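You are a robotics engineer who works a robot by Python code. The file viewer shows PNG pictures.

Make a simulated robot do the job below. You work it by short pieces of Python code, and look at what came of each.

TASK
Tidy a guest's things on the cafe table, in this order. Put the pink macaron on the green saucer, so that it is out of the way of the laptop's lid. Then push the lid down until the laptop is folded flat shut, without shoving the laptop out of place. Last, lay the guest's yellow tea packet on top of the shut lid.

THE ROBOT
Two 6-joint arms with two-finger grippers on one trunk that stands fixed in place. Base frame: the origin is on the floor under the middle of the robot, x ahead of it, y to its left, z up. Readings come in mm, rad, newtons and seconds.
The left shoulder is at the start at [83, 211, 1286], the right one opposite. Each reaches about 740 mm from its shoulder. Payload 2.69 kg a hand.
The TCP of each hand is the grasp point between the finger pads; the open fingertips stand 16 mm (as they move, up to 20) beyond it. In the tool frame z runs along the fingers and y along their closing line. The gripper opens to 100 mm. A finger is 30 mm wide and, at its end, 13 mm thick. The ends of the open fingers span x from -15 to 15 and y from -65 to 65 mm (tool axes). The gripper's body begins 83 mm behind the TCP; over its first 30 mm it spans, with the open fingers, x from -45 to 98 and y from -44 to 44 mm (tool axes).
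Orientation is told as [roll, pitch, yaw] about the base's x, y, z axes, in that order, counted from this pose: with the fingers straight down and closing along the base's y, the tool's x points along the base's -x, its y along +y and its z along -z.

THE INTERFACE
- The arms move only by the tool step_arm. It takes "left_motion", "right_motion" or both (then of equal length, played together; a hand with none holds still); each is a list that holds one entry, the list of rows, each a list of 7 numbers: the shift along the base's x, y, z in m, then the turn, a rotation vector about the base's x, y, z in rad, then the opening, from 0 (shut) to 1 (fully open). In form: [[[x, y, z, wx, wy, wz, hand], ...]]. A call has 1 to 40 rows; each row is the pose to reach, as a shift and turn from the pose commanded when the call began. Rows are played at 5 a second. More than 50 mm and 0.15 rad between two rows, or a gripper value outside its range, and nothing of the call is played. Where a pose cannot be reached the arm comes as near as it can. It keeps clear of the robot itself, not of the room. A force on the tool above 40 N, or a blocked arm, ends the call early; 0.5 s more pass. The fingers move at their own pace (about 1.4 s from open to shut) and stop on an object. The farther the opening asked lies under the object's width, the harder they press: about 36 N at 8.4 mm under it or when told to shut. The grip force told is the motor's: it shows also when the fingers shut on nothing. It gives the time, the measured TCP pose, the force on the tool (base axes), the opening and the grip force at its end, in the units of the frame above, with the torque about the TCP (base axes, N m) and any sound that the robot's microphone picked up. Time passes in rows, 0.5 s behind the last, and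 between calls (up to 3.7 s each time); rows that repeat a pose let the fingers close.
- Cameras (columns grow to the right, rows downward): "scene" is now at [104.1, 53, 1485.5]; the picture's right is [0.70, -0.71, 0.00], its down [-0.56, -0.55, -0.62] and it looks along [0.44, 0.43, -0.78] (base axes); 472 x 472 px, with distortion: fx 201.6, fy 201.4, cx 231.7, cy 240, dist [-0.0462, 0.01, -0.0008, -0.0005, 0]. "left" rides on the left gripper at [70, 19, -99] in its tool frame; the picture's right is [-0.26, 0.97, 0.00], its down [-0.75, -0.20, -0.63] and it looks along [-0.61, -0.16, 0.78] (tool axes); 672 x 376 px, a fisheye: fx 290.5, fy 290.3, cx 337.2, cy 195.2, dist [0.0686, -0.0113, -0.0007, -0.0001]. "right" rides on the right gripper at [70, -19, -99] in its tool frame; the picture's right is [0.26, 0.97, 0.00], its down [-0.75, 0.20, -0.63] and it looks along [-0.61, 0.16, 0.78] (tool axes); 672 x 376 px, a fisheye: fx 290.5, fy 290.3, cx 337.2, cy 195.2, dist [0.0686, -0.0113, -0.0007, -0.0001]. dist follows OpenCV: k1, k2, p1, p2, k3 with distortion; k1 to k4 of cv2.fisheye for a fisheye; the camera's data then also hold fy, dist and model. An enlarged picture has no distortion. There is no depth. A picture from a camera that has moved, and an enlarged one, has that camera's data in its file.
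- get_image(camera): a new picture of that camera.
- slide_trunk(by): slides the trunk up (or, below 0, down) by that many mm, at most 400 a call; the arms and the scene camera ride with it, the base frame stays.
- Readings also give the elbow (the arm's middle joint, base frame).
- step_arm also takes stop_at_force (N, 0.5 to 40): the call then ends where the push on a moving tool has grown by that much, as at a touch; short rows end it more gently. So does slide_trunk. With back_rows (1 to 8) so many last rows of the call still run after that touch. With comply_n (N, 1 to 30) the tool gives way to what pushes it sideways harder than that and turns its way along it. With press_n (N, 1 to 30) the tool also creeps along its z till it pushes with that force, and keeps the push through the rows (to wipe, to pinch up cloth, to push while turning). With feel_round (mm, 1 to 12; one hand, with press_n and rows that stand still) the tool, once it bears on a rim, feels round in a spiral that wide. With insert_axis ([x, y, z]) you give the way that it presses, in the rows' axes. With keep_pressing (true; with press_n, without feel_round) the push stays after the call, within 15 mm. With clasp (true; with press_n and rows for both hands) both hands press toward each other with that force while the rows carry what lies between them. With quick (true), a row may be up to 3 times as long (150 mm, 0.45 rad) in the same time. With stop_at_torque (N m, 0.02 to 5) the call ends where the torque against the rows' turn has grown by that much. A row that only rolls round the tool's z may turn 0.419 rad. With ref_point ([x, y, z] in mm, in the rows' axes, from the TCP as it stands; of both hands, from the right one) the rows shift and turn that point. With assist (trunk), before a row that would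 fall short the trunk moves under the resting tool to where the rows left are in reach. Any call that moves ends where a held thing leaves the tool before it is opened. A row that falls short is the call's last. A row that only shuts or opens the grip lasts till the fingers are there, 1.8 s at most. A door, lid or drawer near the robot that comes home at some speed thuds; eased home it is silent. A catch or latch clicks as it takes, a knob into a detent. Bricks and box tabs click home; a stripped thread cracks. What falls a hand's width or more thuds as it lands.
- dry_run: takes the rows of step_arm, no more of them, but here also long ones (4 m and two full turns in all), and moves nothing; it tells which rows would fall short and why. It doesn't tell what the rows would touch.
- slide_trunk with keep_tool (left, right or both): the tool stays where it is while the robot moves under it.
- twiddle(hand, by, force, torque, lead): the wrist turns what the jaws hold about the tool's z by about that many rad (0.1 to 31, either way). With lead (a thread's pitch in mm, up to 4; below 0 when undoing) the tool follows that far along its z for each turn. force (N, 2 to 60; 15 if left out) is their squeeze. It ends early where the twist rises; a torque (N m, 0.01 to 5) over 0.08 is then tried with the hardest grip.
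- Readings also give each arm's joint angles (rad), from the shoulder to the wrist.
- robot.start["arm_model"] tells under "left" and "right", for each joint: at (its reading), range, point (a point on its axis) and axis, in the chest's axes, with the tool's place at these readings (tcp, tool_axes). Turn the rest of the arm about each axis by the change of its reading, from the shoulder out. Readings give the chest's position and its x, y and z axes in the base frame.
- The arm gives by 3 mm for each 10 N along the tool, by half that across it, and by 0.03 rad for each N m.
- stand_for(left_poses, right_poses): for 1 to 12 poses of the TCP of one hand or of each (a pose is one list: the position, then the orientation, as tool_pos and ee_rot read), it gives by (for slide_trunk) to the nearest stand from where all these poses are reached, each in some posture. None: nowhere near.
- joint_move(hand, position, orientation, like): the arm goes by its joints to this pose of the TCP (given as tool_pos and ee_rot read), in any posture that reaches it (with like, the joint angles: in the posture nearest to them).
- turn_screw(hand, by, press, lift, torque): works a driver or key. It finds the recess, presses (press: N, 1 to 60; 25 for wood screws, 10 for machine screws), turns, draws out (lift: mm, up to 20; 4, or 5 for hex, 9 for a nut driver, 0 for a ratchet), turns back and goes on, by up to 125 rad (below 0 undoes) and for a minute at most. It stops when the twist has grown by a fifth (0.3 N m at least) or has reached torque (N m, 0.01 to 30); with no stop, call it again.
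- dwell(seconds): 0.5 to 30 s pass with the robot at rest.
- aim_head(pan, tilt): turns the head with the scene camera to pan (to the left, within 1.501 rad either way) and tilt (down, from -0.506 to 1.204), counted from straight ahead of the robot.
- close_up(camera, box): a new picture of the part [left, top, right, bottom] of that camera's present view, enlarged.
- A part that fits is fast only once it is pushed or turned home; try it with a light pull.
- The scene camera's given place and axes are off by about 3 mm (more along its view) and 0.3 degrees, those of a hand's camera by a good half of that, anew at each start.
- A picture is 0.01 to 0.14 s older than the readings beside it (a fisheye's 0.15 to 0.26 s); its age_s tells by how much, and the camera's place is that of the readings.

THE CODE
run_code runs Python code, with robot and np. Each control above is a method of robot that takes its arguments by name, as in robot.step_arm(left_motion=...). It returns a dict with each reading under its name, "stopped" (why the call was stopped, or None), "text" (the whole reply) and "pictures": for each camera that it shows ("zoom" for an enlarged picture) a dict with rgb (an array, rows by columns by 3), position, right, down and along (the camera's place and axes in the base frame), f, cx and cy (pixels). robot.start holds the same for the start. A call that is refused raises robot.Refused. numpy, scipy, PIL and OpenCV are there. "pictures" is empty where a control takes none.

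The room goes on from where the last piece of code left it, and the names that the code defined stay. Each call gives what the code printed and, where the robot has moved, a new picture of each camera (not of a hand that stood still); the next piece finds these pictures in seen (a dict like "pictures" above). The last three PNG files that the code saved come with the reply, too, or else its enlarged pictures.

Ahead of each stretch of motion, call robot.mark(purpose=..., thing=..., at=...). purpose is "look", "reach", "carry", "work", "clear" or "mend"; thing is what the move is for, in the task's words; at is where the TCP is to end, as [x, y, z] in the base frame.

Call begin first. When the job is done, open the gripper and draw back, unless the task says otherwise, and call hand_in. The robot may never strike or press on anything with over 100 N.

Request:
begin()

```text
The code runs in /workdir/runs/start0.
clock: 0.0
left_tool_pos: [179.5, 268.4, 1291.1]
left_ee_rot: [-0.001, -0.001, 0.0]
left_ft_force: [0.5, 0.3, 0.1]
left_moment: [0.0, 0.02, 0.0]
left_opening: 100.1
left_grasp_force: 0.1
left_joint angles: [0.778, 2.035, 0.0, 2.295, -0.696, 1.808, -2.25]
left_elbow: [70.8, 464.6, 1417.5]
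right_tool_pos: [527.0, 16.9, 1290.9]
right_ee_rot: [0.0, -0.001, -0.001]
right_ft_force: [-0.3, -0.2, 0.6]
right_moment: [0.0, 0.01, -0.02]
right_opening: 99.9
right_grasp_force: 0.1
right_joint angles: [1.974, 0.101, 0.0, 0.136, -2.728, 2.011, -2.761]
right_elbow: [338.1, -111.4, 1421.4]
trunk travel left (down, up): [-839.0, 101.0]
chest position: [0.5, 0.7, 1281.1]
chest axes: [[1.0, 0.0002, -0.0001], [-0.0002, 1.0, -0.0002], [0.0001, 0.0002, 1.0]]
head pan, tilt: [0.773, 0.902]
at 0 s; pictures: scene, right, left
```

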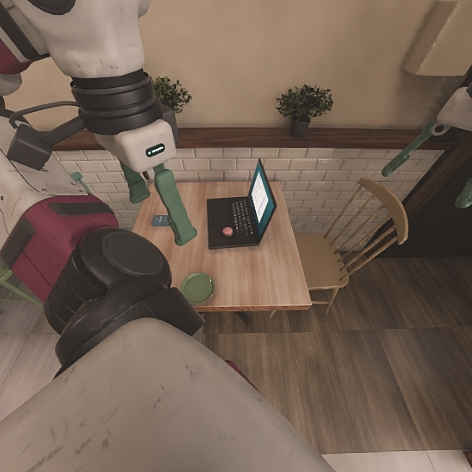

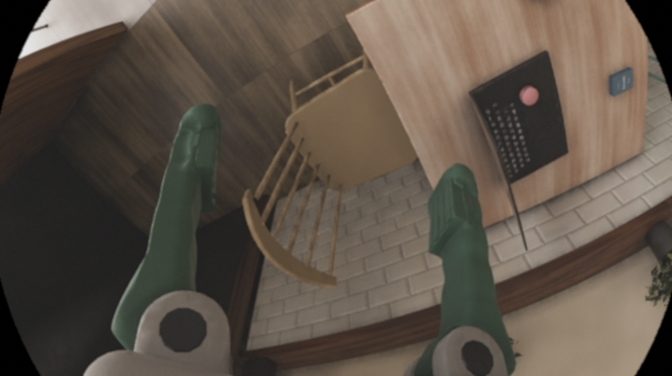

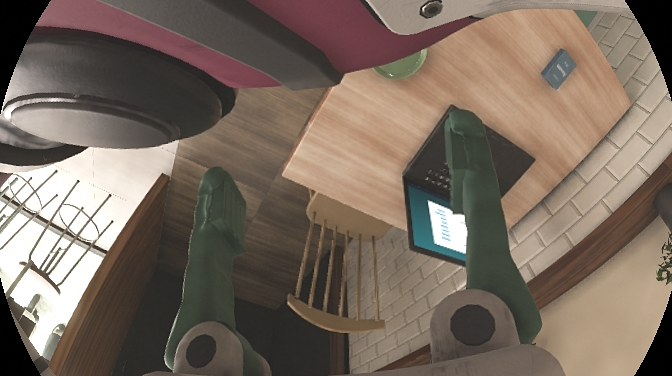

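```python
print(robot.start.keys())
print(robot.start['arm_model'])
for k,v in robot.start['pictures'].items():
    print(k,{a:b for a,b in v.items() if a!='rgb'})
z1=robot.close_up(camera='scene',box=[120,140,320,340])
z2=robot.close_up(camera='scene',box=[190,150,300,260])
print(z1['text'])
```

```text
dict_keys(['stopped', 'text', 'clock', 'left_tool_pos', 'left_ee_rot', 'left_ft_force', 'left_moment', 'left_opening', 'left_grasp_force', 'left_joint angles', 'left_elbow', 'right_tool_pos', 'right_ee_rot', 'right_ft_force', 'right_moment', 'right_opening', 'right_grasp_force', 'right_joint angles', 'right_elbow', 'trunk travel left (down, up)', 'chest position', 'chest axes', 'head pan, tilt', 'pictures', 'arm_model'])
{'left': {'at': [0.77842, 2.03523, 0.0, 2.29441, -0.69586, 1.80886, -2.24903], 'range': [[-1.15192, 2.96706], [-0.40143, 2.56563], [0.0, 0.0], [0.03491, 2.51327], [-2.86234, 2.86234], [-2.00713, 2.00713], [-3.00197, 3.00197]], 'point': [[69.8, 147.8, 0.1], [83.2, 210.4, 5.3], [73.2, 288.8, 40.1], [69.7, 465.9, 139.7], [126.2, 423.8, 178.0], [179.5, 267.0, 215.8], [179.5, 267.0, 160.8]], 'axis': [[0.0, -0.9553, -0.2957], [0.7119, -0.2076, 0.6709], [0.0, 0.0, 0.0], [0.6928, 0.3641, -0.6225], [-0.6097, 0.7567, -0.236], [0.7786, 0.6275, 0.0006], [-0.0006, -0.0002, 1.0]], 'slides': [False, False, False, False, False, False, False], 'tcp': [179.6, 267.1, 10.8], 'tool_axes': [[-1.0, -0.0001, -0.0006], [-0.0001, 1.0, 0.0002], [0.0006, 0.0002, -1.0]]}, 'right': {'at': [1.97379, 0.10175, 0.0, 0.13561, -2.7283, 2.00992, -2.76146], 'range': [[-1.15192, 2.96706], [-0.40143, 2.56563], [0.0, 0.0], [0.03491, 2.51327], [-2.86234, 2.86234], [-2.00713, 2.00713], [-3.00197, 3.00197]], 'point': [[69.8, -148.2, 0.0], [87.3, -204.7, 25.3], [165.1, -178.6, 52.0], [335.9, -110.4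, 138.5], [413.2, -91.4, 147.7], [526.6, 15.2, 215.8], [526.6, 15.2, 160.8]], 'axis': [[0.0, -0.9554, 0.2954], [0.3923, -0.2717, -0.8788], [0.0, 0.0, 0.0], [0.1812, -0.9138, 0.3634], [0.8404, 0.3358, 0.4254], [-0.3711, 0.9286, 0.0001], [0.0001, 0.0002, -1.0]], 'slides': [False, False, False, False, False, False, False], 'tcp': [526.7, 15.3, 10.8], 'tool_axes': [[-1.0, -0.0001, -0.0001], [-0.0001, 1.0, 0.0002], [0.0001, 0.0002, -1.0]]}}
scene {'position': array([ 104.1,   53. , 1485.5]), 'right': array([ 0.6991, -0.715 ,  0.    ]), 'down': array([-0.5612, -0.5487, -0.6197]), 'along': array([ 0.4431,  0.4332, -0.7848]), 'f': 201.6, 'cx': 231.7, 'cy': 240.0, 'fy': 201.4, 'dist': array([-0.0462,  0.01  , -0.0008, -0.0005,  0.    ]), 'model': 'radial', 'age_s': 0.128}
right {'position': array([ 458.9,   -2.3, 1389.9]), 'right': array([-0.2578,  0.9662, -0.0016]), 'down': array([0.75  , 0.2011, 0.6302]), 'along': array([ 0.6091,  0.1612, -0.7765]), 'f': 290.5, 'cx': 337.2, 'cy': 195.2, 'fy': 290.3, 'dist': array([ 0.0686, -0.0113, -0.0007, -0.0001]), 'model': 'fisheye', 'age_s': 0.18}
left {'position': array([ 110.5,  286.7, 1389.1]), 'right': array([ 0.256 ,  0.9667, -0.    ]), 'down': array([ 0.7509, -0.1988,  0.6297]), 'along': array([ 0.6088, -0.1613, -0.7767]), 'f': 290.5, 'cx': 337.2, 'cy': 195.2, 'fy': 290.3, 'dist': array([ 0.0686, -0.0113, -0.0007, -0.0001]), 'model': 'fisheye', 'age_s': 0.21}
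2.30 times; it has an f, cx and cy of its own
at 0 s; pictures: 002_zoom.png, 003_zoom.png
```

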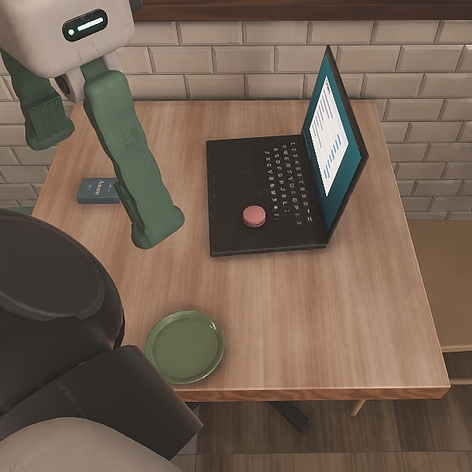

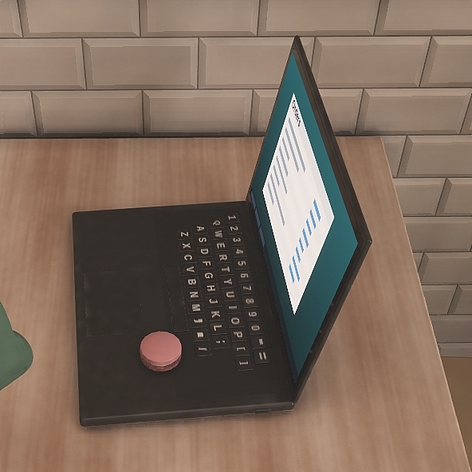

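```python
import cv2
from PIL import Image
from scipy.spatial.transform import Rotation as Rot
def ray(p,u,v):
    fx=p['f'];fy=p.get('fy',fx)
    K=np.array([[fx,0,p['cx']],[0,fy,p['cy']],[0,0,1.]])
    m=p.get('model')
    pt=np.array([[[u,v]]],float)
    if m=='fisheye': x,y=cv2.fisheye.undistortPoints(pt,K,np.array(p['dist'],float))[0,0]
    elif m=='radial': x,y=cv2.undistortPoints(pt,K,np.array(p['dist'],float))[0,0]
    else: x,y=(u-p['cx'])/fx,(v-p['cy'])/fy
    d=x*np.array(p['right'])+y*np.array(p['down'])+np.array(p['along'])
    return np.array(p['position'],float),d/np.linalg.norm(d)
def onz(p,u,v,z):
    o,d=ray(p,u,v);return o+d*(z-o[2])/d[2]
def tri(*rs):
    A=np.zeros((3,3));b=np.zeros(3)
    for o,d in rs:
        M=np.eye(3)-np.outer(d,d);A+=M;b+=M@o
    x=np.linalg.solve(A,b)
    return x,[round(float(np.linalg.norm(np.cross(x-o,d))),1) for o,d in rs]
def proj(p,X):
    X=np.atleast_2d(np.array(X,float))-np.array(p['position'])
    c=np.stack([X@p['right'],X@p['down'],X@p['along']],1)
    fx=p['f'];fy=p.get('fy',fx)
    K=np.array([[fx,0,p['cx']],[0,fy,p['cy']],[0,0,1.]])
    m=p.get('model')
    if m=='fisheye': return cv2.fisheye.projectPoints(c[None],np.zeros(3),np.zeros(3),K,np.array(p['dist'],float))[0][0]
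    return cv2.projectPoints(c,np.zeros(3),np.zeros(3),K,np.array(p['dist'],float) if m=='radial' else np.zeros(5))[0][:,0]
np.set_printoptions(precision=3,suppress=True)
S0=robot.start['pictures']
Z1=z1['pictures']['zoom'];Z2=z2['pictures']['zoom']
print({a:b for a,b in Z1.items() if a!='rgb'})
Z3=robot.close_up(camera='right',box=[340,0,672,260])['pictures']['zoom']
Z4=robot.close_up(camera='left',box=[270,0,640,280])['pictures']['zoom']
Z5=robot.close_up(camera='right',box=[450,30,600,190])['pictures']['zoom']
```

```text
{'position': array([ 104.1,   53. , 1485.5]), 'right': array([ 0.699, -0.715,  0.   ]), 'down': array([-0.561, -0.549, -0.62 ]), 'along': array([ 0.443,  0.433, -0.785]), 'f': 464.3, 'cx': 263.7, 'cy': 235.4, 'age_s': 0.128}
at 0 s; pictures: 004_zoom.png, 005_zoom.png, 006_zoom.png
```

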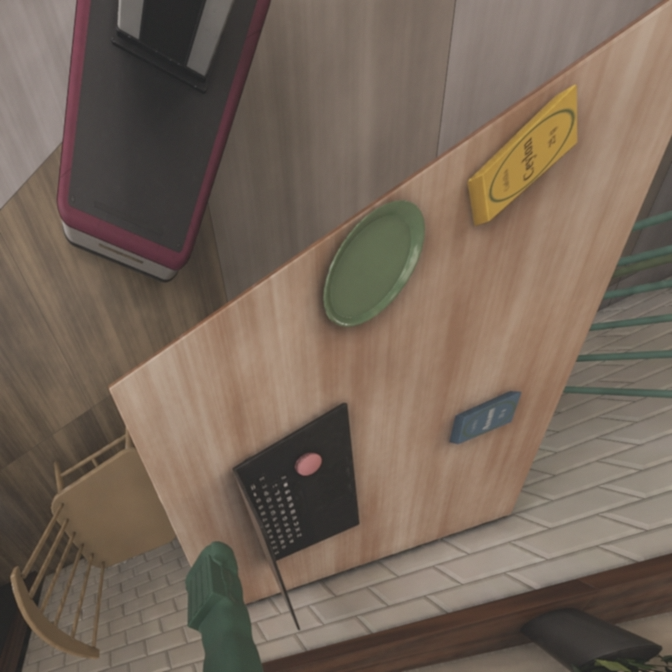

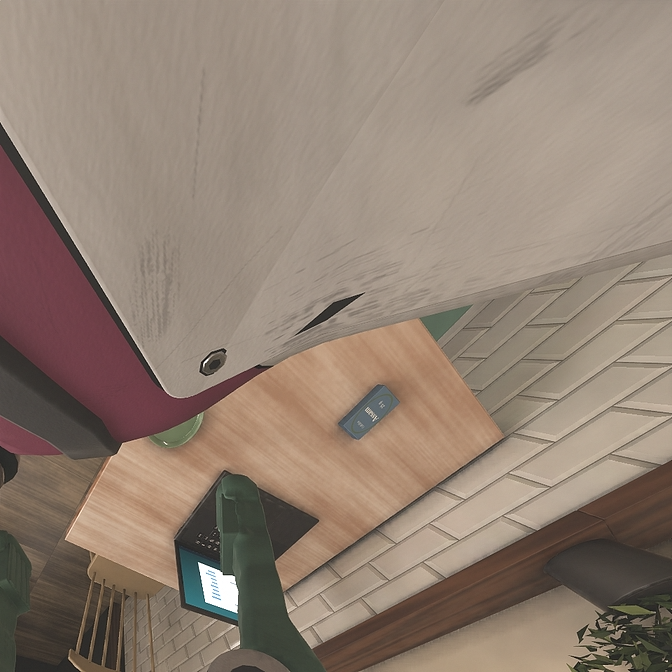

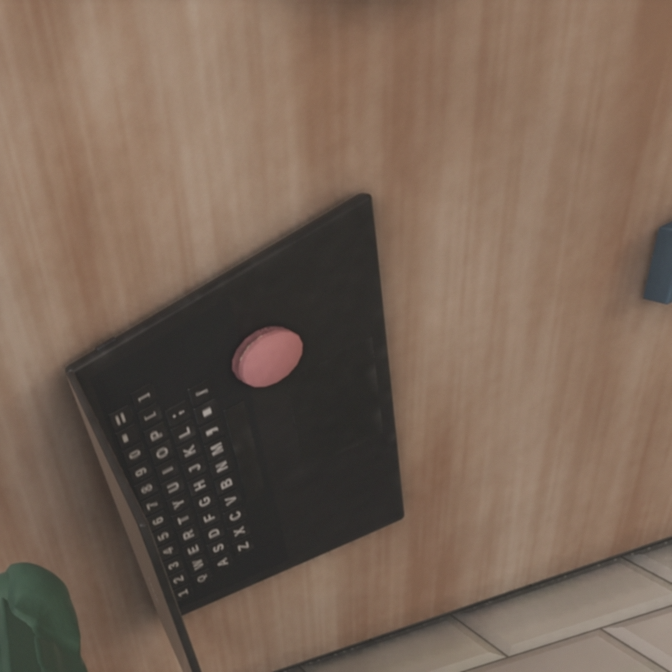

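```python
P={}
P['mac']=tri(ray(Z2,160,348),ray(Z5,270,357))
P['base_fn']=tri(ray(Z2,80,420),ray(Z5,370,196))
P['base_ff']=tri(ray(Z2,73,212),ray(Z5,403,518))
P['tab_nr']=tri(ray(Z1,450,387),ray(Z3,110,386),ray(Z4,66,539))
P['lid_far']=tri(ray(Z2,298,37),ray(Z3,298,629))
P['lid_near']=tri(ray(Z2,371,241),ray(Z5,143,524),ray(Z4,182,607))
P['sauc']=tri(ray(Z1,185,346),ray(Z3,375,262))
P['tab_fl']=tri(ray(Z3,514,514),ray(Z4,503,438))
for k,v in P.items():print(k,v)
Z6=robot.close_up(camera='scene',box=[200,205,270,260])['pictures']['zoom']
Z7=robot.close_up(camera='scene',box=[160,250,235,325])['pictures']['zoom']
```

```text
mac (array([519.687, 486.153, 790.296]), [1.4, 1.4])
base_fn (array([405.152, 489.213, 769.204]), [1.0, 1.0])
base_ff (array([616.536, 741.19 , 769.247]), [0.9, 0.9])
tab_nr (array([501.642,  29.953, 756.503]), [1.8, 3.5, 3.7])
lid_far (array([817.098, 568.581, 993.107]), [0.9, 0.9])
lid_near (array([605.539, 317.063, 994.307]), [1.6, 0.7, 1.0])
sauc (array([247.219, 370.139, 784.089]), [1.5, 1.5])
tab_fl (array([ 489.324, 1090.23 ,  769.23 ]), [2.2, 2.2])
at 0 s; pictures: 007_zoom.png, 008_zoom.png
```

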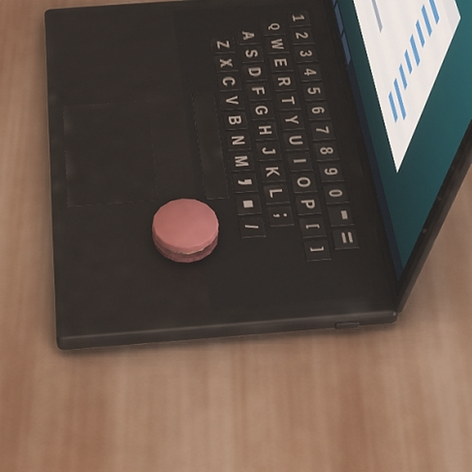

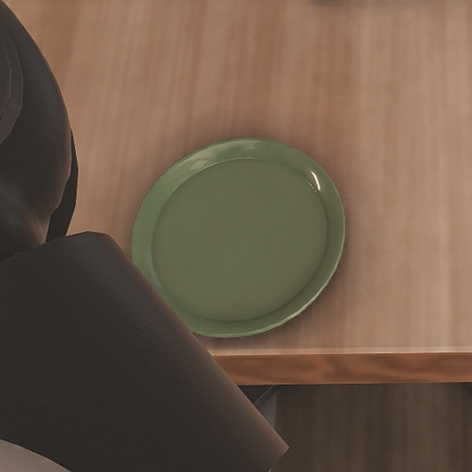

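```python
def ortho(p,z,x0,x1,y0,y1,s=1.0,name=None,grid=50):
    # picture: up=+x, left=+y
    xs=np.arange(x1,x0,-1/s);ys=np.arange(y1,y0,-1/s)
    X,Y=np.meshgrid(xs,ys,indexing='ij')
    pts=np.stack([X.ravel(),Y.ravel(),np.full(X.size,z)],1)
    if p.get('model') is None:
        Q=pts-np.array(p['position']);w=Q@p['along']
        uv=np.stack([Q@p['right']/w*p['f']+p['cx'],Q@p['down']/w*p['f']+p['cy']],1)
    else: uv=proj(p,pts)
    im=cv2.remap(p['rgb'],uv[:,0].reshape(X.shape).astype('f4'),uv[:,1].reshape(X.shape).astype('f4'),cv2.INTER_CUBIC).copy()
    ov=im.copy()
    for x in range(int(np.ceil(x0/grid))*grid,int(x1),grid):
        r=int((x1-x)*s);cv2.line(ov,(0,r),(im.shape[1],r),(0,255,255),1)
    for y in range(int(np.ceil(y0/grid))*grid,int(y1),grid):
        c=int((y1-y)*s);cv2.line(ov,(c,0),(c,im.shape[0]),(0,255,255),1)
    im=cv2.addWeighted(im,.75,ov,.25,0)
    for x in range(int(np.ceil(x0/grid))*grid,int(x1),grid):
        cv2.putText(im,str(x),(2,int((x1-x)*s)-2),0,.4,(255,255,255),1)
    for y in range(int(np.ceil(y0/grid))*grid,int(y1),grid):
        cv2.putText(im,str(y),(int((y1-y)*s)+2,12),0,.4,(255,255,255),1)
    if name: Image.fromarray(im).save(name)
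    return im
ortho(Z1,755,-100,900,0,1100,0.9,'o1.png',100)
ortho(Z3,755,-100,900,0,1100,0.9,'o2.png',100)
Z8=robot.close_up(camera='right',box=[500,0,672,60])['pictures']['zoom']
Image.fromarray(Z8['rgb']).save('z8.png')
```

```text
at 0 s; pictures: o1.png, o2.png, z8.png
```

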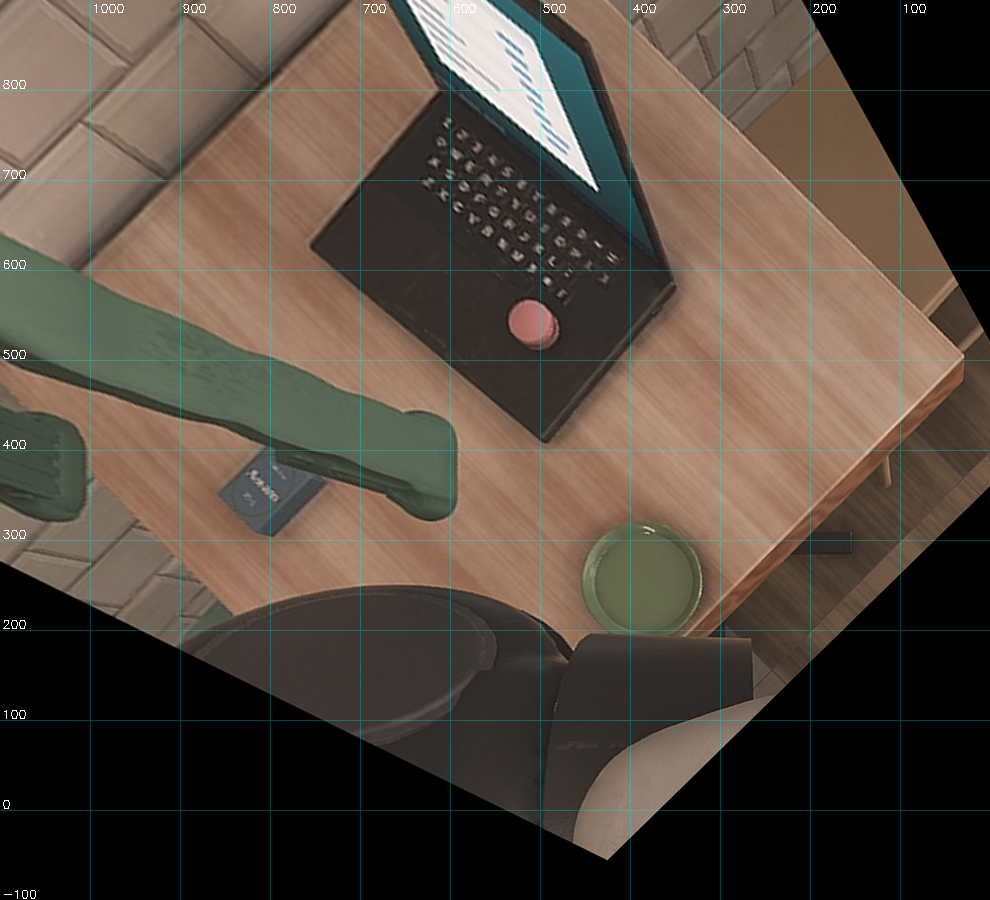

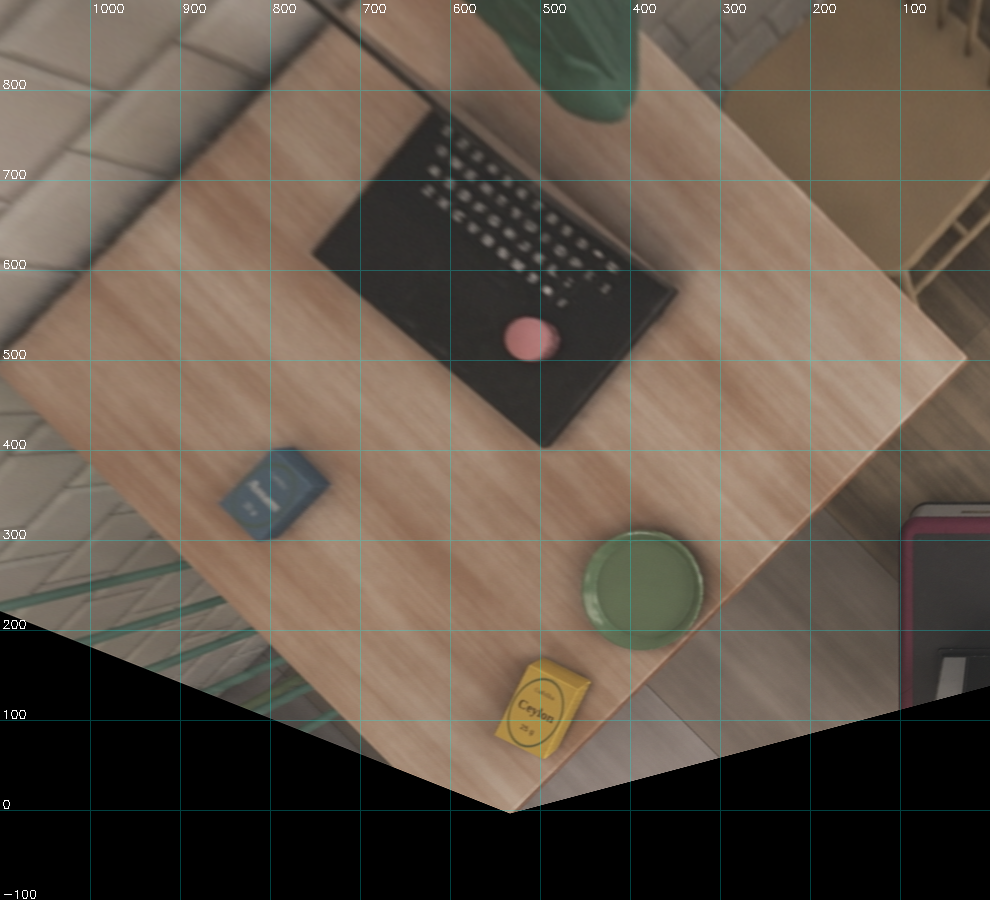

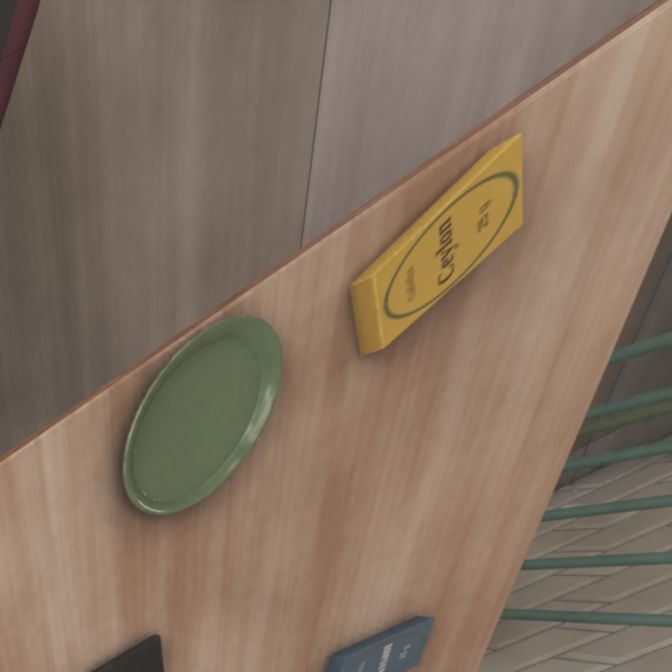

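```python
from scipy.optimize import least_squares
AM=robot.start['arm_model']['left']
R0=np.diag([-1.,1,-1])
def fk(q,chest):
    Rm=np.eye(3);t=np.zeros(3);pts=[]
    for i in range(7):
        p=np.array(AM['point'][i]);a=np.array(AM['axis'][i])
        pts.append(Rm@p+t+chest)
        Ri=Rot.from_rotvec(a*(q[i]-AM['at'][i])).as_matrix()
        t=t+Rm@(p-Ri@p);Rm=Rm@Ri
    return Rm@np.array(AM['tcp'])+t+chest,Rm@np.array(AM['tool_axes']).T,np.array(pts)
idx=[0,1,3,4,5,6]
lo=np.array([AM['range'][i][0] for i in idx]);hi=np.array([AM['range'][i][1] for i in idx])
def ik(pos,Rt,chest,q0):
    def f(x):
        q=np.zeros(7);q[idx]=x
        p,Rr,_=fk(q,chest)
        return np.r_[p-pos,200*Rot.from_matrix(Rr@Rt.T).as_rotvec()]
    s=least_squares(f,np.clip(np.array(q0)[idx],lo+1e-4,hi-1e-4),bounds=(lo,hi))
    q=np.zeros(7);q[idx]=s.x
    return q,np.linalg.norm(s.fun)
def Rtool(yaw,tilt,roll=0):
    # tilt>0: fingers point forward (along yaw) by that many degrees
    return Rot.from_euler('xyz',[roll,-tilt,yaw],degrees=True).as_matrix()@R0
q0=np.array(robot.start['left_joint angles'])
for dz in (-150,-200,-250,-300):
    ch=np.array([0.5,0.7,1281.1+dz]);q=q0
    print('dz',dz)
    for n,p,Rt in [('premac',[500,472,880],Rtool(35,15)),('mac',[520,486,795],Rtool(35,15)),('sauc',[250,380,785],Rtool(35,15)),('sauc2',[250,380,785],Rtool(0,15)),('over',[680,400,1050],Rtool(25,45)),('lid0',[705,405,990],Rtool(25,45)),('lid1',[505,575,800],Rtool(35,20)),('pack',[118,490,780],Rtool(-27,20)),('place',[570,520,805],Rtool(40,20))]:
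        q,e=ik(np.array(p,float),Rt,ch,q)
        print(n,q,round(e,1),fk(q,ch)[2][3].round())
for z in (755,775,780):
    print(z,[onz(Z8,*uv,z).round(1) for uv in [(384,347),(372,275),(521,134),(523,224),(362,355),(351,284),(493,148)]])
print(Z6['f'],[onz(Z6,*uv,791).round(1) for uv in [(152,226),(219,226),(185,198),(186,254)]])
```

```text
dz -150
premac [ 0.572  0.996  0.     1.184 -2.356  1.657 -2.718] 0.0 [ 223.  438. 1025.]
mac [ 0.595  0.855  0.     0.863 -2.477  1.39  -2.871] 0.0 [ 241.  412. 1000.]
sauc [-0.421  1.245  0.     2.214 -2.285  1.306 -1.994] 0.0 [  19.  484. 1044.]
sauc2 [-0.547  1.379  0.     2.117 -2.097  0.965 -2.677] 0.0 [  13.  493. 1084.]
over [ 1.108  0.754  0.     0.975 -2.798  1.419 -2.863] 0.0 [ 331.  357. 1092.]
lid0 [ 1.104  0.686  0.     0.739 -2.84   1.177 -2.897] 0.0 [ 338.  341. 1082.]
lid1 [ 0.547  0.975  0.     0.72  -2.374  1.185 -3.002] 12.2 [ 221.  436. 1017.]
pack [-1.152  1.625  0.     1.898 -2.273  0.191 -3.002] 57.1 [   0.  492. 1173.]
place [-1.152  2.566  0.     1.505 -0.213  0.053 -3.002] 140.5 [ 232.  406. 1255.]
dz -200
premac [ 0.651  1.057  0.     1.208 -2.317  1.766 -2.707] 0.0 [ 231.  445. 1000.]
mac [ 0.625  0.923  0.     0.97  -2.438  1.526 -2.83 ] 0.0 [240. 423. 969.]
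sauc [-0.443  1.578  0.     2.3   -2.107  1.166 -1.79 ] 0.0 [  51.  501. 1081.]
sauc2 [-0.75   1.952  0.     2.203 -2.007  0.55  -2.302] 0.0 [  93.  486. 1169.]
over [-0.63   2.566  0.     1.533 -0.45   0.017 -3.002] 122.6 [ 190.  384. 1277.]
lid0 [-0.73   2.566  0.     1.575 -0.457 -0.109 -3.002] 152.3 [ 201.  387. 1265.]
lid1 [-1.152  2.538  0.     1.366 -0.358  0.227 -3.002] 85.6 [ 227.  411. 1204.]
pack [-1.152  1.809  0.     1.991 -2.598  0.2   -2.493] 87.0 [  48.  493. 1146.]
place [-1.132  2.566  0.     1.438 -0.202  0.125 -3.002] 112.6 [ 231.  405. 1208.]
dz -250
premac [ 0.756  1.104  0.     1.2   -2.301  1.874 -2.716] 0.0 [240. 447. 977.]
mac [ 0.683  0.986  0.     1.029 -2.404  1.647 -2.809] 0.0 [244. 431. 941.]
sauc [-0.595  2.176  0.     2.357 -1.991  0.751 -1.433] 8.5 [ 131.  457. 1169.]
sauc2 [-0.812  2.566  0.     2.45  -2.639  0.443 -1.15 ] 25.6 [ 209.  391. 1204.]
over [-0.555  2.566  0.     1.479 -0.447  0.108 -3.002] 120.5 [ 181.  381. 1235.]
lid0 [-0.658  2.566  0.     1.529 -0.448 -0.028 -3.002] 144.4 [ 193.  385. 1223.]
lid1 [-1.152  2.566  0.     1.255 -0.321  0.343 -3.002] 57.3 [ 232.  406. 1155.]
pack [-1.152  2.029  0.     2.153 -2.702  0.383 -2.169] 124.8 [ 105.  483. 1120.]
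place [-1.075  2.566  0.     1.365 -0.201  0.246 -3.002] 90.3 [ 229.  402. 1167.]
dz -300
premac [ 0.885  1.134  0.     1.16  -2.321  1.98  -2.749] 0.0 [252. 444. 954.]
mac [ 0.767  1.038  0.     1.048 -2.386  1.758 -2.807] 0.0 [251. 436. 915.]
sauc [-0.274  2.034  0.     2.39  -1.761  1.117 -1.601] 28.9 [ 104.  473. 1102.]
sauc2 [-0.298  1.997  0.     2.33  -1.706  1.041 -2.295] 49.8 [ 102.  477. 1092.]
over [-0.483  2.566  0.     1.424 -0.445  0.193 -3.002] 122.8 [ 171.  379. 1192.]
lid0 [-0.587  2.566  0.     1.48  -0.442  0.054 -3.002] 140.9 [ 185.  382. 1181.]
lid1 [-1.116  2.566  0.     1.141 -0.311  0.499 -3.002] 42.7 [ 231.  404. 1110.]
pack [-1.152  2.305  0.     2.513 -2.86   0.872 -1.692] 155.2 [ 175.  452. 1092.]
place [-0.885  2.566  0.     1.396 -2.862 -0.329 -0.351] 125.3 [ 216.  394. 1144.]
755 [array([160.7, 512.9, 755. ]), array([134.7, 457.6, 755. ]), array([ 57.5, 497.6, 755. ]), array([ 83.7, 552. , 755. ]), array([169.5, 498.2, 755. ]), array([142.9, 444.9, 755. ]), array([ 67.1, 483.9, 755. ])]
775 [array([170.1, 496.7, 775. ]), array([144.9, 443.1, 775. ]), array([ 70.1, 481.8, 775. ]), array([ 95.5, 534.6, 775. ]), array([178.6, 482.5, 775. ]), array([152.9, 430.8, 775. ]), array([ 79.4, 468.6, 775. ])]
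780 [array([172.5, 492.6, 780. ]), array([147.5, 439.5, 780. ]), array([ 73.3, 477.9, 780. ]), array([ 98.4, 530.2, 780. ]), array([180.9, 478.5, 780. ]), array([155.4, 427.3, 780. ]), array([ 82.5, 464.8, 780. ])]
1356.4 [array([504.4, 502.5, 791. ]), array([536.1, 470.1, 791. ]), array([538. , 504.6, 791. ]), array([503.1, 468.7, 791. ])]
at 0 s; pictures: none, as the robot has not moved
```

```python
def rpy(Rt): return Rot.from_matrix(Rt@R0.T).as_euler('xyz')
def Rlean(yaw,az,tilt):
    # hand at yaw, then leaned so that the fingers point toward azimuth az by tilt
    a=np.radians(az)
    return Rot.from_rotvec(np.radians(tilt)*np.array([np.sin(a),-np.cos(a),0])).as_matrix()@Rtool(yaw,0)
poses=[('premac',[508,477,880],Rtool(40,10)),('mac',[520,486,795],Rtool(40,10)),('sauc',[250,380,785],Rtool(60,10)),('over',[660,370,1050],Rlean(140,25,38)),('lid0',[700,375,985],Rlean(140,25,40)),('lid1',[505,560,800],Rlean(140,35,20)),('pack',[120,489,780],Rtool(153,-20)),('place',[560,520,805],Rtool(220,-20))]
for dz in (-150,-175,-200):
    ch=np.array([0.5,0.7,1281.1+dz]);q=q0
    print('dz',dz)
    for n,p,Rt in poses:
        q,e=ik(np.array(p,float),Rt,ch,np.r_[0.4,1.0,0,1.3,-2.3,1.4,q[6]])
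        print(n,q,round(e,1),fk(q,ch)[2][3].round())
print(robot.stand_for(left_poses=[list(map(float,p))+list(map(float,rpy(Rt))) for n,p,Rt in poses])['text'])
```

```text
dz -150
premac [ 0.685  0.96   0.     0.998 -2.413  1.705 -2.733] 0.0 [ 247.  427. 1036.]
mac [ 0.691  0.841  0.     0.701 -2.506  1.431 -2.856] 0.0 [ 261.  404. 1014.]
sauc [-0.312  1.171  0.     2.152 -2.225  1.51  -1.646] 0.0 [  34.  477. 1020.]
over [ 1.134  0.726  0.     1.032 -2.794  1.61  -0.825] 0.0 [ 337.  348. 1095.]
lid0 [ 1.137  0.642  0.     0.74  -2.862  1.285 -0.864] 0.8 [ 345.  328. 1085.]
lid1 [ 0.571  0.963  0.     0.687 -2.356  1.201 -1.222] 0.0 [ 226.  433. 1018.]
pack [-1.152  1.354  0.     1.605 -0.724  0.473 -1.688] 26.0 [ -66.  473. 1137.]
place [ 0.813  0.834  0.     0.47  -2.579  1.173  0.198] 0.0 [ 283.  395. 1037.]
dz -175
premac [ 0.72   0.989  0.     1.017 -2.4    1.762 -2.726] 0.0 [ 250.  430. 1023.]
mac [ 0.697  0.873  0.     0.773 -2.489  1.507 -2.831] 0.0 [259. 410. 996.]
sauc [-0.303  1.292  0.     2.195 -2.127  1.485 -1.57 ] 0.0 [  44.  489. 1027.]
over [ 1.197  0.738  0.     1.    -2.799  1.643 -0.844] 0.0 [ 341.  346. 1087.]
lid0 [ 1.184  0.657  0.     0.736 -2.862  1.33  -0.874] 0.7 [ 348.  328. 1075.]
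lid1 [ 0.571  1.002  0.     0.759 -2.342  1.273 -1.189] 0.0 [ 223.  439. 1002.]
pack [-1.152  1.404  0.     1.568 -0.624  0.555 -1.743] 45.8 [ -54.  478. 1119.]
place [ 0.803  0.865  0.     0.576 -2.57   1.268  0.232] 0.0 [ 278.  402. 1015.]
dz -200
premac [ 0.763  1.015  0.     1.026 -2.392  1.818 -2.725] 0.0 [ 254.  432. 1010.]
mac [ 0.713  0.904  0.     0.826 -2.473  1.577 -2.812] 0.0 [258. 415. 980.]
sauc [-0.302  1.432  0.     2.23  -2.022  1.429 -1.498] 0.0 [  55.  498. 1040.]
over [ 1.264  0.747  0.     0.956 -2.81   1.669 -0.866] 0.0 [ 344.  343. 1081.]
lid0 [ 1.237  0.672  0.     0.718 -2.862  1.367 -0.888] 0.9 [ 351.  327. 1065.]
lid1 [ 0.582  1.039  0.     0.813 -2.326  1.339 -1.165] 0.0 [221. 445. 986.]
pack [-1.152  1.453  0.     1.507 -0.518  0.675 -1.808] 64.5 [ -43.  482. 1100.]
place [ 0.81   0.895  0.     0.649 -2.561  1.348  0.253] 0.0 [276. 408. 997.]
by: None
at 0 s; pictures: scene
```

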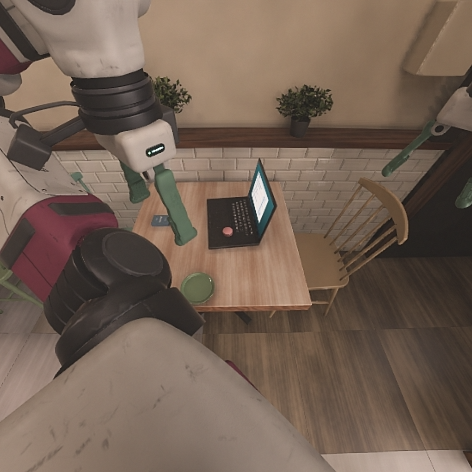

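```python
poses=[('premac',[508,477,880],Rtool(40,10)),('mac',[520,486,795],Rtool(40,10)),('sauc',[250,380,785],Rtool(60,10)),('over',[660,370,1050],Rlean(140,35,40)),('lid0',[700,375,985],Rlean(140,35,40)),('lid1',[505,560,800],Rlean(140,40,20)),('prepack',[130,484,880],Rtool(153,15)),('pack',[120,489,780],Rtool(153,15)),('pack0',[120,489,780],Rtool(153,0)),('place',[560,520,805],Rtool(50,15))]
for dz in (-150,-175,-200):
    ch=np.array([0.5,0.7,1281.1+dz]);q=q0
    print('dz',dz)
    for n,p,Rt in poses:
        q,e=ik(np.array(p,float),Rt,ch,np.r_[0.4,1.0,0,1.3,-2.3,1.4,q[6]])
        print(n,q,round(e,1),fk(q,ch)[2][3].round())
print(robot.stand_for(left_poses=[list(map(float,p))+list(map(float,rpy(Rt))) for n,p,Rt in poses])['text'])
```

```text
dz -150
premac [ 0.685  0.96   0.     0.998 -2.413  1.705 -2.733] 0.0 [ 247.  427. 1036.]
mac [ 0.691  0.841  0.     0.701 -2.506  1.431 -2.856] 0.0 [ 261.  404. 1014.]
sauc [-0.312  1.171  0.     2.152 -2.225  1.51  -1.646] 0.0 [  34.  477. 1020.]
over [ 1.12   0.712  0.     1.085 -2.862  1.641 -0.844] 12.1 [ 337.  346. 1090.]
lid0 [ 1.136  0.651  0.     0.747 -2.862  1.312 -0.906] 21.9 [ 344.  330. 1086.]
lid1 [ 0.579  0.956  0.     0.699 -2.401  1.217 -1.2  ] 0.0 [ 228.  431. 1018.]
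prepack [-0.796  1.925  0.     1.874 -1.537  1.156 -0.264] 54.5 [  87.  488. 1213.]
pack [-0.907  1.659  0.     1.819 -1.75   0.933 -0.354] 0.0 [  25.  497. 1165.]
pack0 [-1.152  1.705  0.     1.744 -1.416  0.482 -0.689] 13.9 [  21.  494. 1183.]
place [ 1.021  0.816  0.     0.093 -2.668  1.089 -2.881] 4.7 [ 314.  377. 1079.]
dz -175
premac [ 0.72   0.989  0.     1.017 -2.4    1.762 -2.726] 0.0 [ 250.  430. 1023.]
mac [ 0.697  0.873  0.     0.773 -2.489  1.507 -2.831] 0.0 [259. 410. 996.]
sauc [-0.303  1.292  0.     2.195 -2.127  1.485 -1.57 ] 0.0 [  44.  489. 1027.]
over [ 1.178  0.726  0.     1.061 -2.862  1.672 -0.862] 12.5 [ 340.  345. 1081.]
lid0 [ 1.176  0.666  0.     0.756 -2.862  1.36  -0.913] 21.7 [ 346.  331. 1074.]
lid1 [ 0.58   0.994  0.     0.771 -2.386  1.29  -1.171] 0.0 [ 225.  438. 1001.]
prepack [-0.695  1.92   0.     1.874 -1.517  1.305 -0.263] 67.7 [  88.  488. 1189.]
pack [-1.105  1.932  0.     1.833 -1.563  0.701 -0.319] 9.8 [  81.  489. 1185.]
pack0 [-1.152  1.774  0.     1.743 -1.358  0.516 -0.683] 34.4 [  39.  494. 1167.]
place [ 1.067  0.839  0.     0.097 -2.689  1.153 -2.884] 0.2 [ 317.  379. 1068.]
dz -200
premac [ 0.763  1.015  0.     1.026 -2.392  1.818 -2.725] 0.0 [ 254.  432. 1010.]
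mac [ 0.713  0.904  0.     0.826 -2.473  1.577 -2.812] 0.0 [258. 415. 980.]
sauc [-0.302  1.432  0.     2.23  -2.022  1.429 -1.498] 0.0 [  55.  498. 1040.]
over [ 1.237  0.739  0.     1.029 -2.862  1.698 -0.883] 13.5 [ 343.  343. 1073.]
lid0 [ 1.222  0.681  0.     0.754 -2.862  1.399 -0.924] 22.0 [ 349.  331. 1062.]
lid1 [ 0.591  1.031  0.     0.824 -2.37   1.357 -1.15 ] 0.0 [223. 443. 986.]
prepack [-0.591  1.914  0.     1.869 -1.494  1.452 -0.266] 79.3 [  89.  488. 1164.]
pack [-1.021  1.932  0.     1.846 -1.564  0.839 -0.297] 28.0 [  84.  489. 1161.]
pack0 [-1.152  1.834  0.     1.726 -1.27   0.562 -0.717] 54.9 [  54.  493. 1149.]
place [ 0.986  0.869  0.     0.353 -2.663  1.33  -2.814] 0.0 [ 304.  391. 1029.]
by: None
at 0 s; pictures: scene
```

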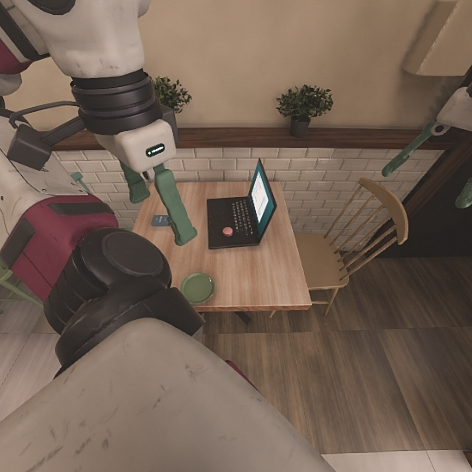

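```python
poses=[('premac',[508,477,880],Rtool(45,15)),('mac',[520,486,795],Rtool(45,15)),('sauc',[250,380,785],Rtool(60,15)),('over',[660,370,1050],Rlean(140,20,40)),('lid0',[700,375,985],Rlean(140,20,40)),('lid1',[495,545,800],Rlean(140,40,25)),('prepack',[150,474,850],Rtool(153,20)),('pack',[120,489,780],Rtool(153,20)),('prepack0',[150,485,850],Rtool(153,0)),('pack0',[120,489,780],Rtool(153,0)),('place',[550,510,805],Rtool(50,20)),('place0',[535,495,805],Rtool(140,0))]
for dz in (-50,-75,-100,-125,-250):
    ch=np.array([0.5,0.7,1281.1+dz]);q=q0
    print('dz',dz)
    for n,p,Rt in poses:
        q,e=ik(np.array(p,float),Rt,ch,np.r_[0.4,1.0,0,1.3,-2.3,1.4,q[6]])
        print(n,q,round(e,1),fk(q,ch)[2][3].round())
```

```text
dz -50
premac [ 0.545  0.827  0.     0.949 -2.535  1.419 -2.639] 0.0 [ 233.  409. 1087.]
mac [ 0.732  0.699  0.     0.281 -2.59   0.968 -2.88 ] 0.0 [ 281.  371. 1098.]
sauc [-0.357  0.757  0.     1.963 -2.666  1.429 -1.909] 0.0 [  -1.  408. 1030.]
over [ 0.89   0.682  0.     1.099 -2.747  1.376 -0.768] 0.0 [ 310.  356. 1130.]
lid0 [ 1.009  0.585  0.     0.594 -2.803  0.996 -0.884] 0.0 [ 335.  324. 1145.]
lid1 [ 0.486  0.798  0.     0.563 -2.461  0.867 -1.214] 0.0 [ 222.  406. 1073.]
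prepack [-0.504  1.265  0.     1.776 -2.07   1.478 -0.38 ] 0.0 [   6.  484. 1154.]
pack [-0.509  1.05   0.     1.579 -2.26   1.381 -0.558] 0.0 [ -17.  458. 1103.]
prepack0 [-0.877  1.48   0.     1.706 -1.657  0.748 -0.614] 0.0 [ -11.  492. 1229.]
pack0 [-0.744  1.137  0.     1.522 -1.866  0.853 -0.798] 0.0 [ -53.  463. 1146.]
place [ 0.842  0.699  0.     0.094 -2.652  0.786 -2.823] 12.9 [ 301.  364. 1121.]
place0 [ 0.864  0.739  0.     0.064 -2.515  1.044 -1.362] 38.9 [ 301.  371. 1132.]
dz -75
premac [ 0.555  0.863  0.     1.011 -2.51   1.491 -2.618] 0.0 [ 232.  415. 1071.]
mac [ 0.652  0.735  0.     0.538 -2.591  1.136 -2.789] 0.0 [ 262.  384. 1064.]
sauc [-0.354  0.836  0.     2.04  -2.601  1.483 -1.842] 0.0 [   4.  424. 1020.]
over [ 0.933  0.702  0.     1.108 -2.736  1.43  -0.771] 0.0 [ 315.  358. 1117.]
lid0 [ 1.023  0.606  0.     0.66  -2.799  1.078 -0.874] 0.0 [ 335.  328. 1127.]
lid1 [ 0.447  0.842  0.     0.718 -2.464  0.976 -1.141] 0.0 [ 210.  416. 1051.]
prepack [-0.554  1.393  0.     1.827 -1.962  1.424 -0.327] 0.0 [  14.  493. 1163.]
pack [-0.553  1.144  0.     1.654 -2.179  1.38  -0.5  ] 0.0 [ -17.  470. 1103.]
prepack0 [-1.102  1.736  0.     1.756 -1.413  0.494 -0.645] 0.0 [  31.  494. 1260.]
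pack0 [-0.82   1.25   0.     1.599 -1.793  0.803 -0.74 ] 0.0 [ -47.  474. 1153.]
place [ 0.885  0.724  0.     0.096 -2.666  0.859 -2.826] 4.1 [ 305.  367. 1109.]
place0 [ 0.904  0.763  0.     0.067 -2.534  1.113 -1.359] 31.5 [ 305.  374. 1120.]
dz -100
premac [ 0.572  0.898  0.     1.06  -2.486  1.557 -2.6  ] 0.0 [ 233.  421. 1055.]
mac [ 0.623  0.77   0.     0.682 -2.578  1.247 -2.742] 0.0 [ 253.  393. 1039.]
sauc [-0.346  0.924  0.     2.109 -2.526  1.526 -1.768] 0.0 [  11.  441. 1013.]
over [ 0.981  0.721  0.     1.107 -2.727  1.48  -0.777] 0.0 [ 320.  359. 1107.]
lid0 [ 1.048  0.625  0.     0.703 -2.795  1.148 -0.87 ] 0.0 [ 337.  331. 1110.]
lid1 [ 0.427  0.885  0.     0.831 -2.451  1.065 -1.092] 0.0 [ 203.  425. 1032.]
prepack [-0.634  1.557  0.     1.869 -1.834  1.318 -0.278] 0.0 [  29.  499. 1182.]
pack [-0.602  1.252  0.     1.72  -2.088  1.355 -0.442] 0.0 [ -12.  481. 1107.]
prepack0 [-1.152  1.842  0.     1.755 -1.293  0.465 -0.676] 19.4 [  57.  493. 1250.]
pack0 [-0.918  1.386  0.     1.666 -1.694  0.716 -0.695] 0.0 [ -35.  484. 1165.]
place [ 0.805  0.756  0.     0.361 -2.674  1.053 -2.744] 0.0 [ 289.  379. 1072.]
place0 [ 0.945  0.787  0.     0.07  -2.554  1.18  -1.357] 25.0 [ 308.  376. 1108.]
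dz -125
premac [ 0.596  0.932  0.     1.098 -2.462  1.619 -2.587] 0.0 [ 234.  426. 1041.]
mac [ 0.612  0.805  0.     0.785 -2.56   1.338 -2.708] 0.0 [ 249.  401. 1019.]
sauc [-0.332  1.022  0.     2.171 -2.442  1.555 -1.688] 0.0 [  20.  457. 1010.]
over [ 1.034  0.738  0.     1.097 -2.721  1.526 -0.787] 0.0 [ 325.  359. 1097.]
lid0 [ 1.082  0.644  0.     0.729 -2.79   1.209 -0.87 ] 0.0 [ 339.  333. 1096.]
lid1 [ 0.418  0.929  0.     0.919 -2.432  1.142 -1.054] 0.0 [ 198.  433. 1015.]
prepack [-0.911  1.935  0.     1.89  -1.574  0.944 -0.239] 0.3 [  87.  488. 1238.]
pack [-0.666  1.381  0.     1.777 -1.984  1.298 -0.385] 0.0 [  -3.  491. 1117.]
prepack0 [-1.1    1.872  0.     1.741 -1.271  0.567 -0.662] 40.2 [  66.  492. 1228.]
pack0 [-1.07   1.57   0.     1.724 -1.538  0.554 -0.684] 0.0 [  -8.  492. 1185.]
place [ 0.76   0.789  0.     0.542 -2.662  1.188 -2.694] 0.0 [ 278.  389. 1043.]
place0 [ 0.987  0.811  0.     0.074 -2.574  1.246 -1.355] 19.3 [ 311.  379. 1096.]
dz -250
premac [ 0.809  1.068  0.     1.144 -2.4    1.896 -2.589] 0.0 [253. 438. 978.]
mac [ 0.703  0.968  0.     1.031 -2.466  1.68  -2.633] 0.0 [250. 427. 940.]
sauc [-0.317  1.771  0.     2.347 -1.907  1.271 -1.281] 0.0 [  82.  497. 1082.]
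over [ 1.37   0.786  0.     0.891 -2.765  1.672 -0.889] 0.0 [ 344.  344. 1063.]
lid0 [ 1.355  0.713  0.     0.63  -2.81   1.396 -0.93 ] 0.0 [ 352.  327. 1052.]
lid1 [ 0.492  1.137  0.     1.142 -2.302  1.445 -0.964] 0.0 [195. 463. 947.]
prepack [-0.439  1.908  0.     1.896 -1.477  1.619 -0.229] 62.2 [  92.  487. 1116.]
pack [-0.811  1.932  0.     1.88  -1.562  1.202 -0.245] 47.8 [  88.  488. 1114.]
prepack0 [-0.523  1.879  0.     1.607 -1.283  1.457 -0.587] 111.8 [  86.  490. 1107.]
pack0 [-0.963  1.868  0.     1.659 -1.233  0.916 -0.705] 92.5 [  70.  492. 1102.]
place [ 0.818  0.938  0.     0.86  -2.601  1.574 -2.631] 0.0 [272. 415. 956.]
place0 [ 1.214  0.918  0.     0.094 -2.691  1.543 -1.353] 3.3 [ 317.  385. 1039.]
at 0 s; pictures: none, as the robot has not moved
```

```python
from scipy.interpolate import PchipInterpolator
from scipy.spatial.transform import Slerp
ST={'p':np.array(robot.start['left_tool_pos']),'R':Rot.from_euler('xyz',robot.start['left_ee_rot']).as_matrix()@R0,'g':1.0}
def sync(r):
    ST['p']=np.array(r['left_tool_pos'],float);ST['R']=Rot.from_euler('xyz',r['left_ee_rot']).as_matrix()@R0
def show(r):
    print({k:r[k] for k in ('stopped','clock','left_tool_pos','left_ee_rot','left_ft_force','left_moment','left_opening','left_grasp_force','left_joint angles','chest position') if k in r})
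    print([l for l in r['text'].split('\n') if not l.startswith(('left_','right_','chest','head','trunk','clock'))])
def plan(wps,v=36,w=0.11,nmin=3):
    # wps: (pos,R,grip); smooth path with eased ends
    W=[(ST['p'],ST['R'],ST['g'])]+[(np.array(p,float),Rr,g) for p,Rr,g in wps]
    s=[0]
    for a,b in zip(W,W[1:]):
        s.append(s[-1]+max(np.linalg.norm(b[0]-a[0])/v,Rot.from_matrix(b[1]@a[1].T).magnitude()/w,0.2))
    s=np.array(s);n=max(nmin,int(np.ceil(s[-1]))+2)
    sp=np.ones(n);sp[0]=sp[-1]=0.35
    if n>4: sp[1]=sp[-2]=0.75
    ts=np.minimum(np.cumsum(sp)/sp.sum()*s[-1],s[-1])
    pp=PchipInterpolator(s,np.array([a[0] for a in W]))(ts)
    RR=Slerp(s,Rot.from_matrix(np.array([a[1] for a in W])))(ts).as_matrix()
    gg=np.interp(ts,s,[a[2] for a in W])
    return list(zip(pp,RR,gg))
def rows(path):
    return [[*map(float,(p-ST['p'])/1000),*map(float,Rot.from_matrix(Rr@ST['R'].T).as_rotvec()),float(g)] for p,Rr,g in path]
def dry(path):
    t=robot.dry_run(left_motion=[rows(path)])['text'];print(len(path),t);return t
def go(path,**kw):
    r=robot.step_arm(left_motion=[rows(path)],**kw)
    if r['stopped'] or 'comply_n' in kw or 'press_n' in kw: sync(r)
    else: ST['p'],ST['R']=np.array(path[-1][0],float),path[-1][1]
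    ST['g']=path[-1][2];show(r);return r
Rm=Rtool(45,15);mac=np.array([520,486,795.])
pre=mac-Rm[:,2]*75
robot.mark(purpose='reach',thing='pink macaron',at=list(map(float,pre)))
r=robot.slide_trunk(by=-100);sync(r);show(r)
path=plan([([420,410,1010],Rtool(35,12),0.8),(pre,Rm,0.72)])
dry(path)
```

```text
{'stopped': None, 'clock': 1.7, 'left_tool_pos': [179.8, 268.1, 1191.8], 'left_ee_rot': [-0.001, -0.001, 0.0], 'left_ft_force': [0.5, 0.0, -0.3], 'left_moment': [0.02, -0.03, -0.02], 'left_opening': 100.1, 'left_grasp_force': 0.1, 'left_joint angles': [0.778, 2.035, 0.0, 2.293, -0.695, 1.808, -2.25], 'chest position': [0.4, -0.4, 1180.0]}
[]
17 left hand would fall short: row 12, 13, 14, 15, 16, 17 (row 12: joint 2 at its end (1 is at the shoulder); short by 33.0 mm and 0.035 rad; another posture of the arm reaches the last pose; with assist the robot looks for a place from which the rows are in reach)
at 2 s; pictures: scene, right, left
```

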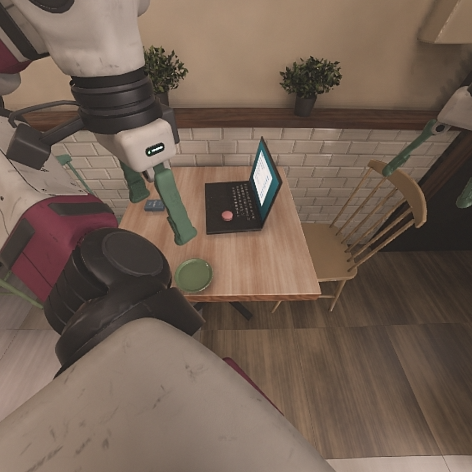

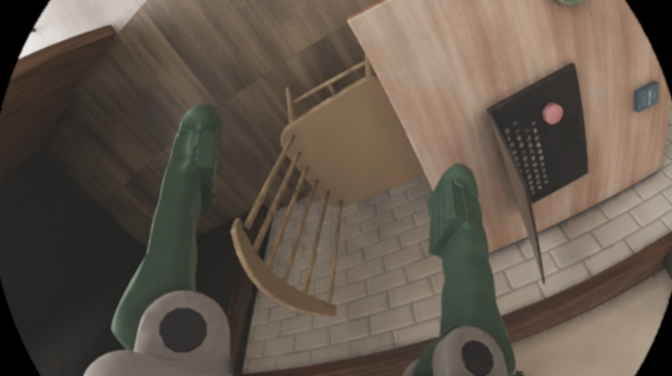

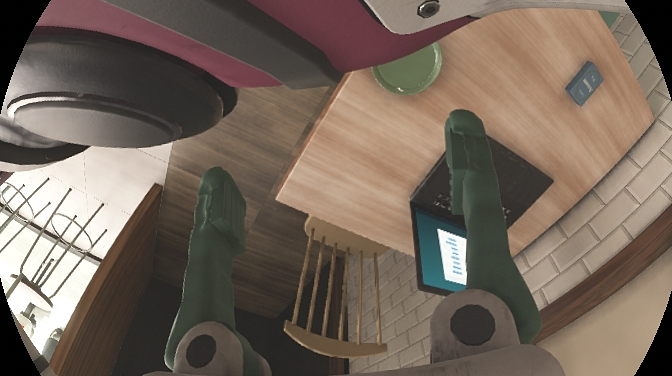

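```python
S1=dict(seen)
ch=np.array(r['chest position']);qa=np.array(r['left_joint angles'])
qb,e=ik(pre,Rm,ch,[0.57,0.9,0,1.06,-2.48,1.55,-2.6]);print(qb,e)
jp=[]
for t in np.linspace(0,1,21)[1:]:
    p,Rr,pts=fk(qa+(qb-qa)*t,ch);jp.append((p,Rr,1-0.28*t))
    print(round(t,2),p.round(),np.degrees(rpy(Rr)).round(),pts[3].round())
dry(jp)
ZA=robot.close_up(camera='scene',box=[190,130,300,240])['pictures']['zoom']
ZB=robot.close_up(camera='right',box=[470,50,610,290])['pictures']['zoom']
```

```text
[ 0.554  0.88   0.     1.064 -2.496  1.537 -2.593] 1.673558591256298e-13
0.05 [ 209.  271. 1192.] [-2. -4.  1.] [  82.  471. 1309.]
0.1 [ 238.  276. 1194.] [-5. -8.  2.] [  94.  476. 1298.]
0.15 [ 267.  282. 1194.] [ -7. -12.   4.] [ 105.  480. 1286.]
0.2 [ 295.  290. 1194.] [ -9. -15.   6.] [ 116.  483. 1274.]
0.25 [ 323.  299. 1193.] [-11. -18.   9.] [ 127.  485. 1261.]
0.3 [ 350.  310. 1189.] [-13. -20.  12.] [ 137.  487. 1248.]
0.35 [ 376.  322. 1184.] [-15. -22.  15.] [ 148.  487. 1234.]
0.4 [ 400.  335. 1176.] [-17. -23.  19.] [ 157.  487. 1220.]
0.45 [ 424.  350. 1165.] [-18. -24.  22.] [ 166.  486. 1206.]
0.5 [ 445.  365. 1152.] [-19. -25.  26.] [ 175.  484. 1191.]
0.55 [ 464.  380. 1135.] [-19. -25.  29.] [ 183.  481. 1177.]
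0.6 [ 481.  395. 1115.] [-19. -24.  33.] [ 191.  477. 1162.]
0.65 [ 496.  410. 1092.] [-19. -24.  36.] [ 198.  473. 1147.]
0.7 [ 507.  424. 1065.] [-17. -23.  38.] [ 204.  467. 1133.]
0.75 [ 515.  437. 1037.] [-16. -22.  40.] [ 210.  461. 1118.]
0.8 [ 521.  448. 1006.] [-13. -21.  42.] [ 215.  454. 1103.]
0.85 [522. 458. 972.] [-11. -20.  44.] [ 220.  446. 1089.]
0.9 [520. 465. 938.] [ -7. -18.  44.] [ 224.  437. 1075.]
0.95 [515. 470. 903.] [ -4. -17.  45.] [ 227.  428. 1061.]
1.0 [506. 472. 867.] [ -0. -15.  45.] [ 230.  418. 1048.]
20 left hand would fall short: row 14, 15, 16, 17, 18, 19, 20 (row 14: joint 6 at its end (1 is at the shoulder); short by 23.0 mm and 0.035 rad; another posture of the arm reaches the last pose; with assist the robot looks for a place from which the rows are in reach)
at 2 s; pictures: scene, 018_zoom.png, 019_zoom.png
```

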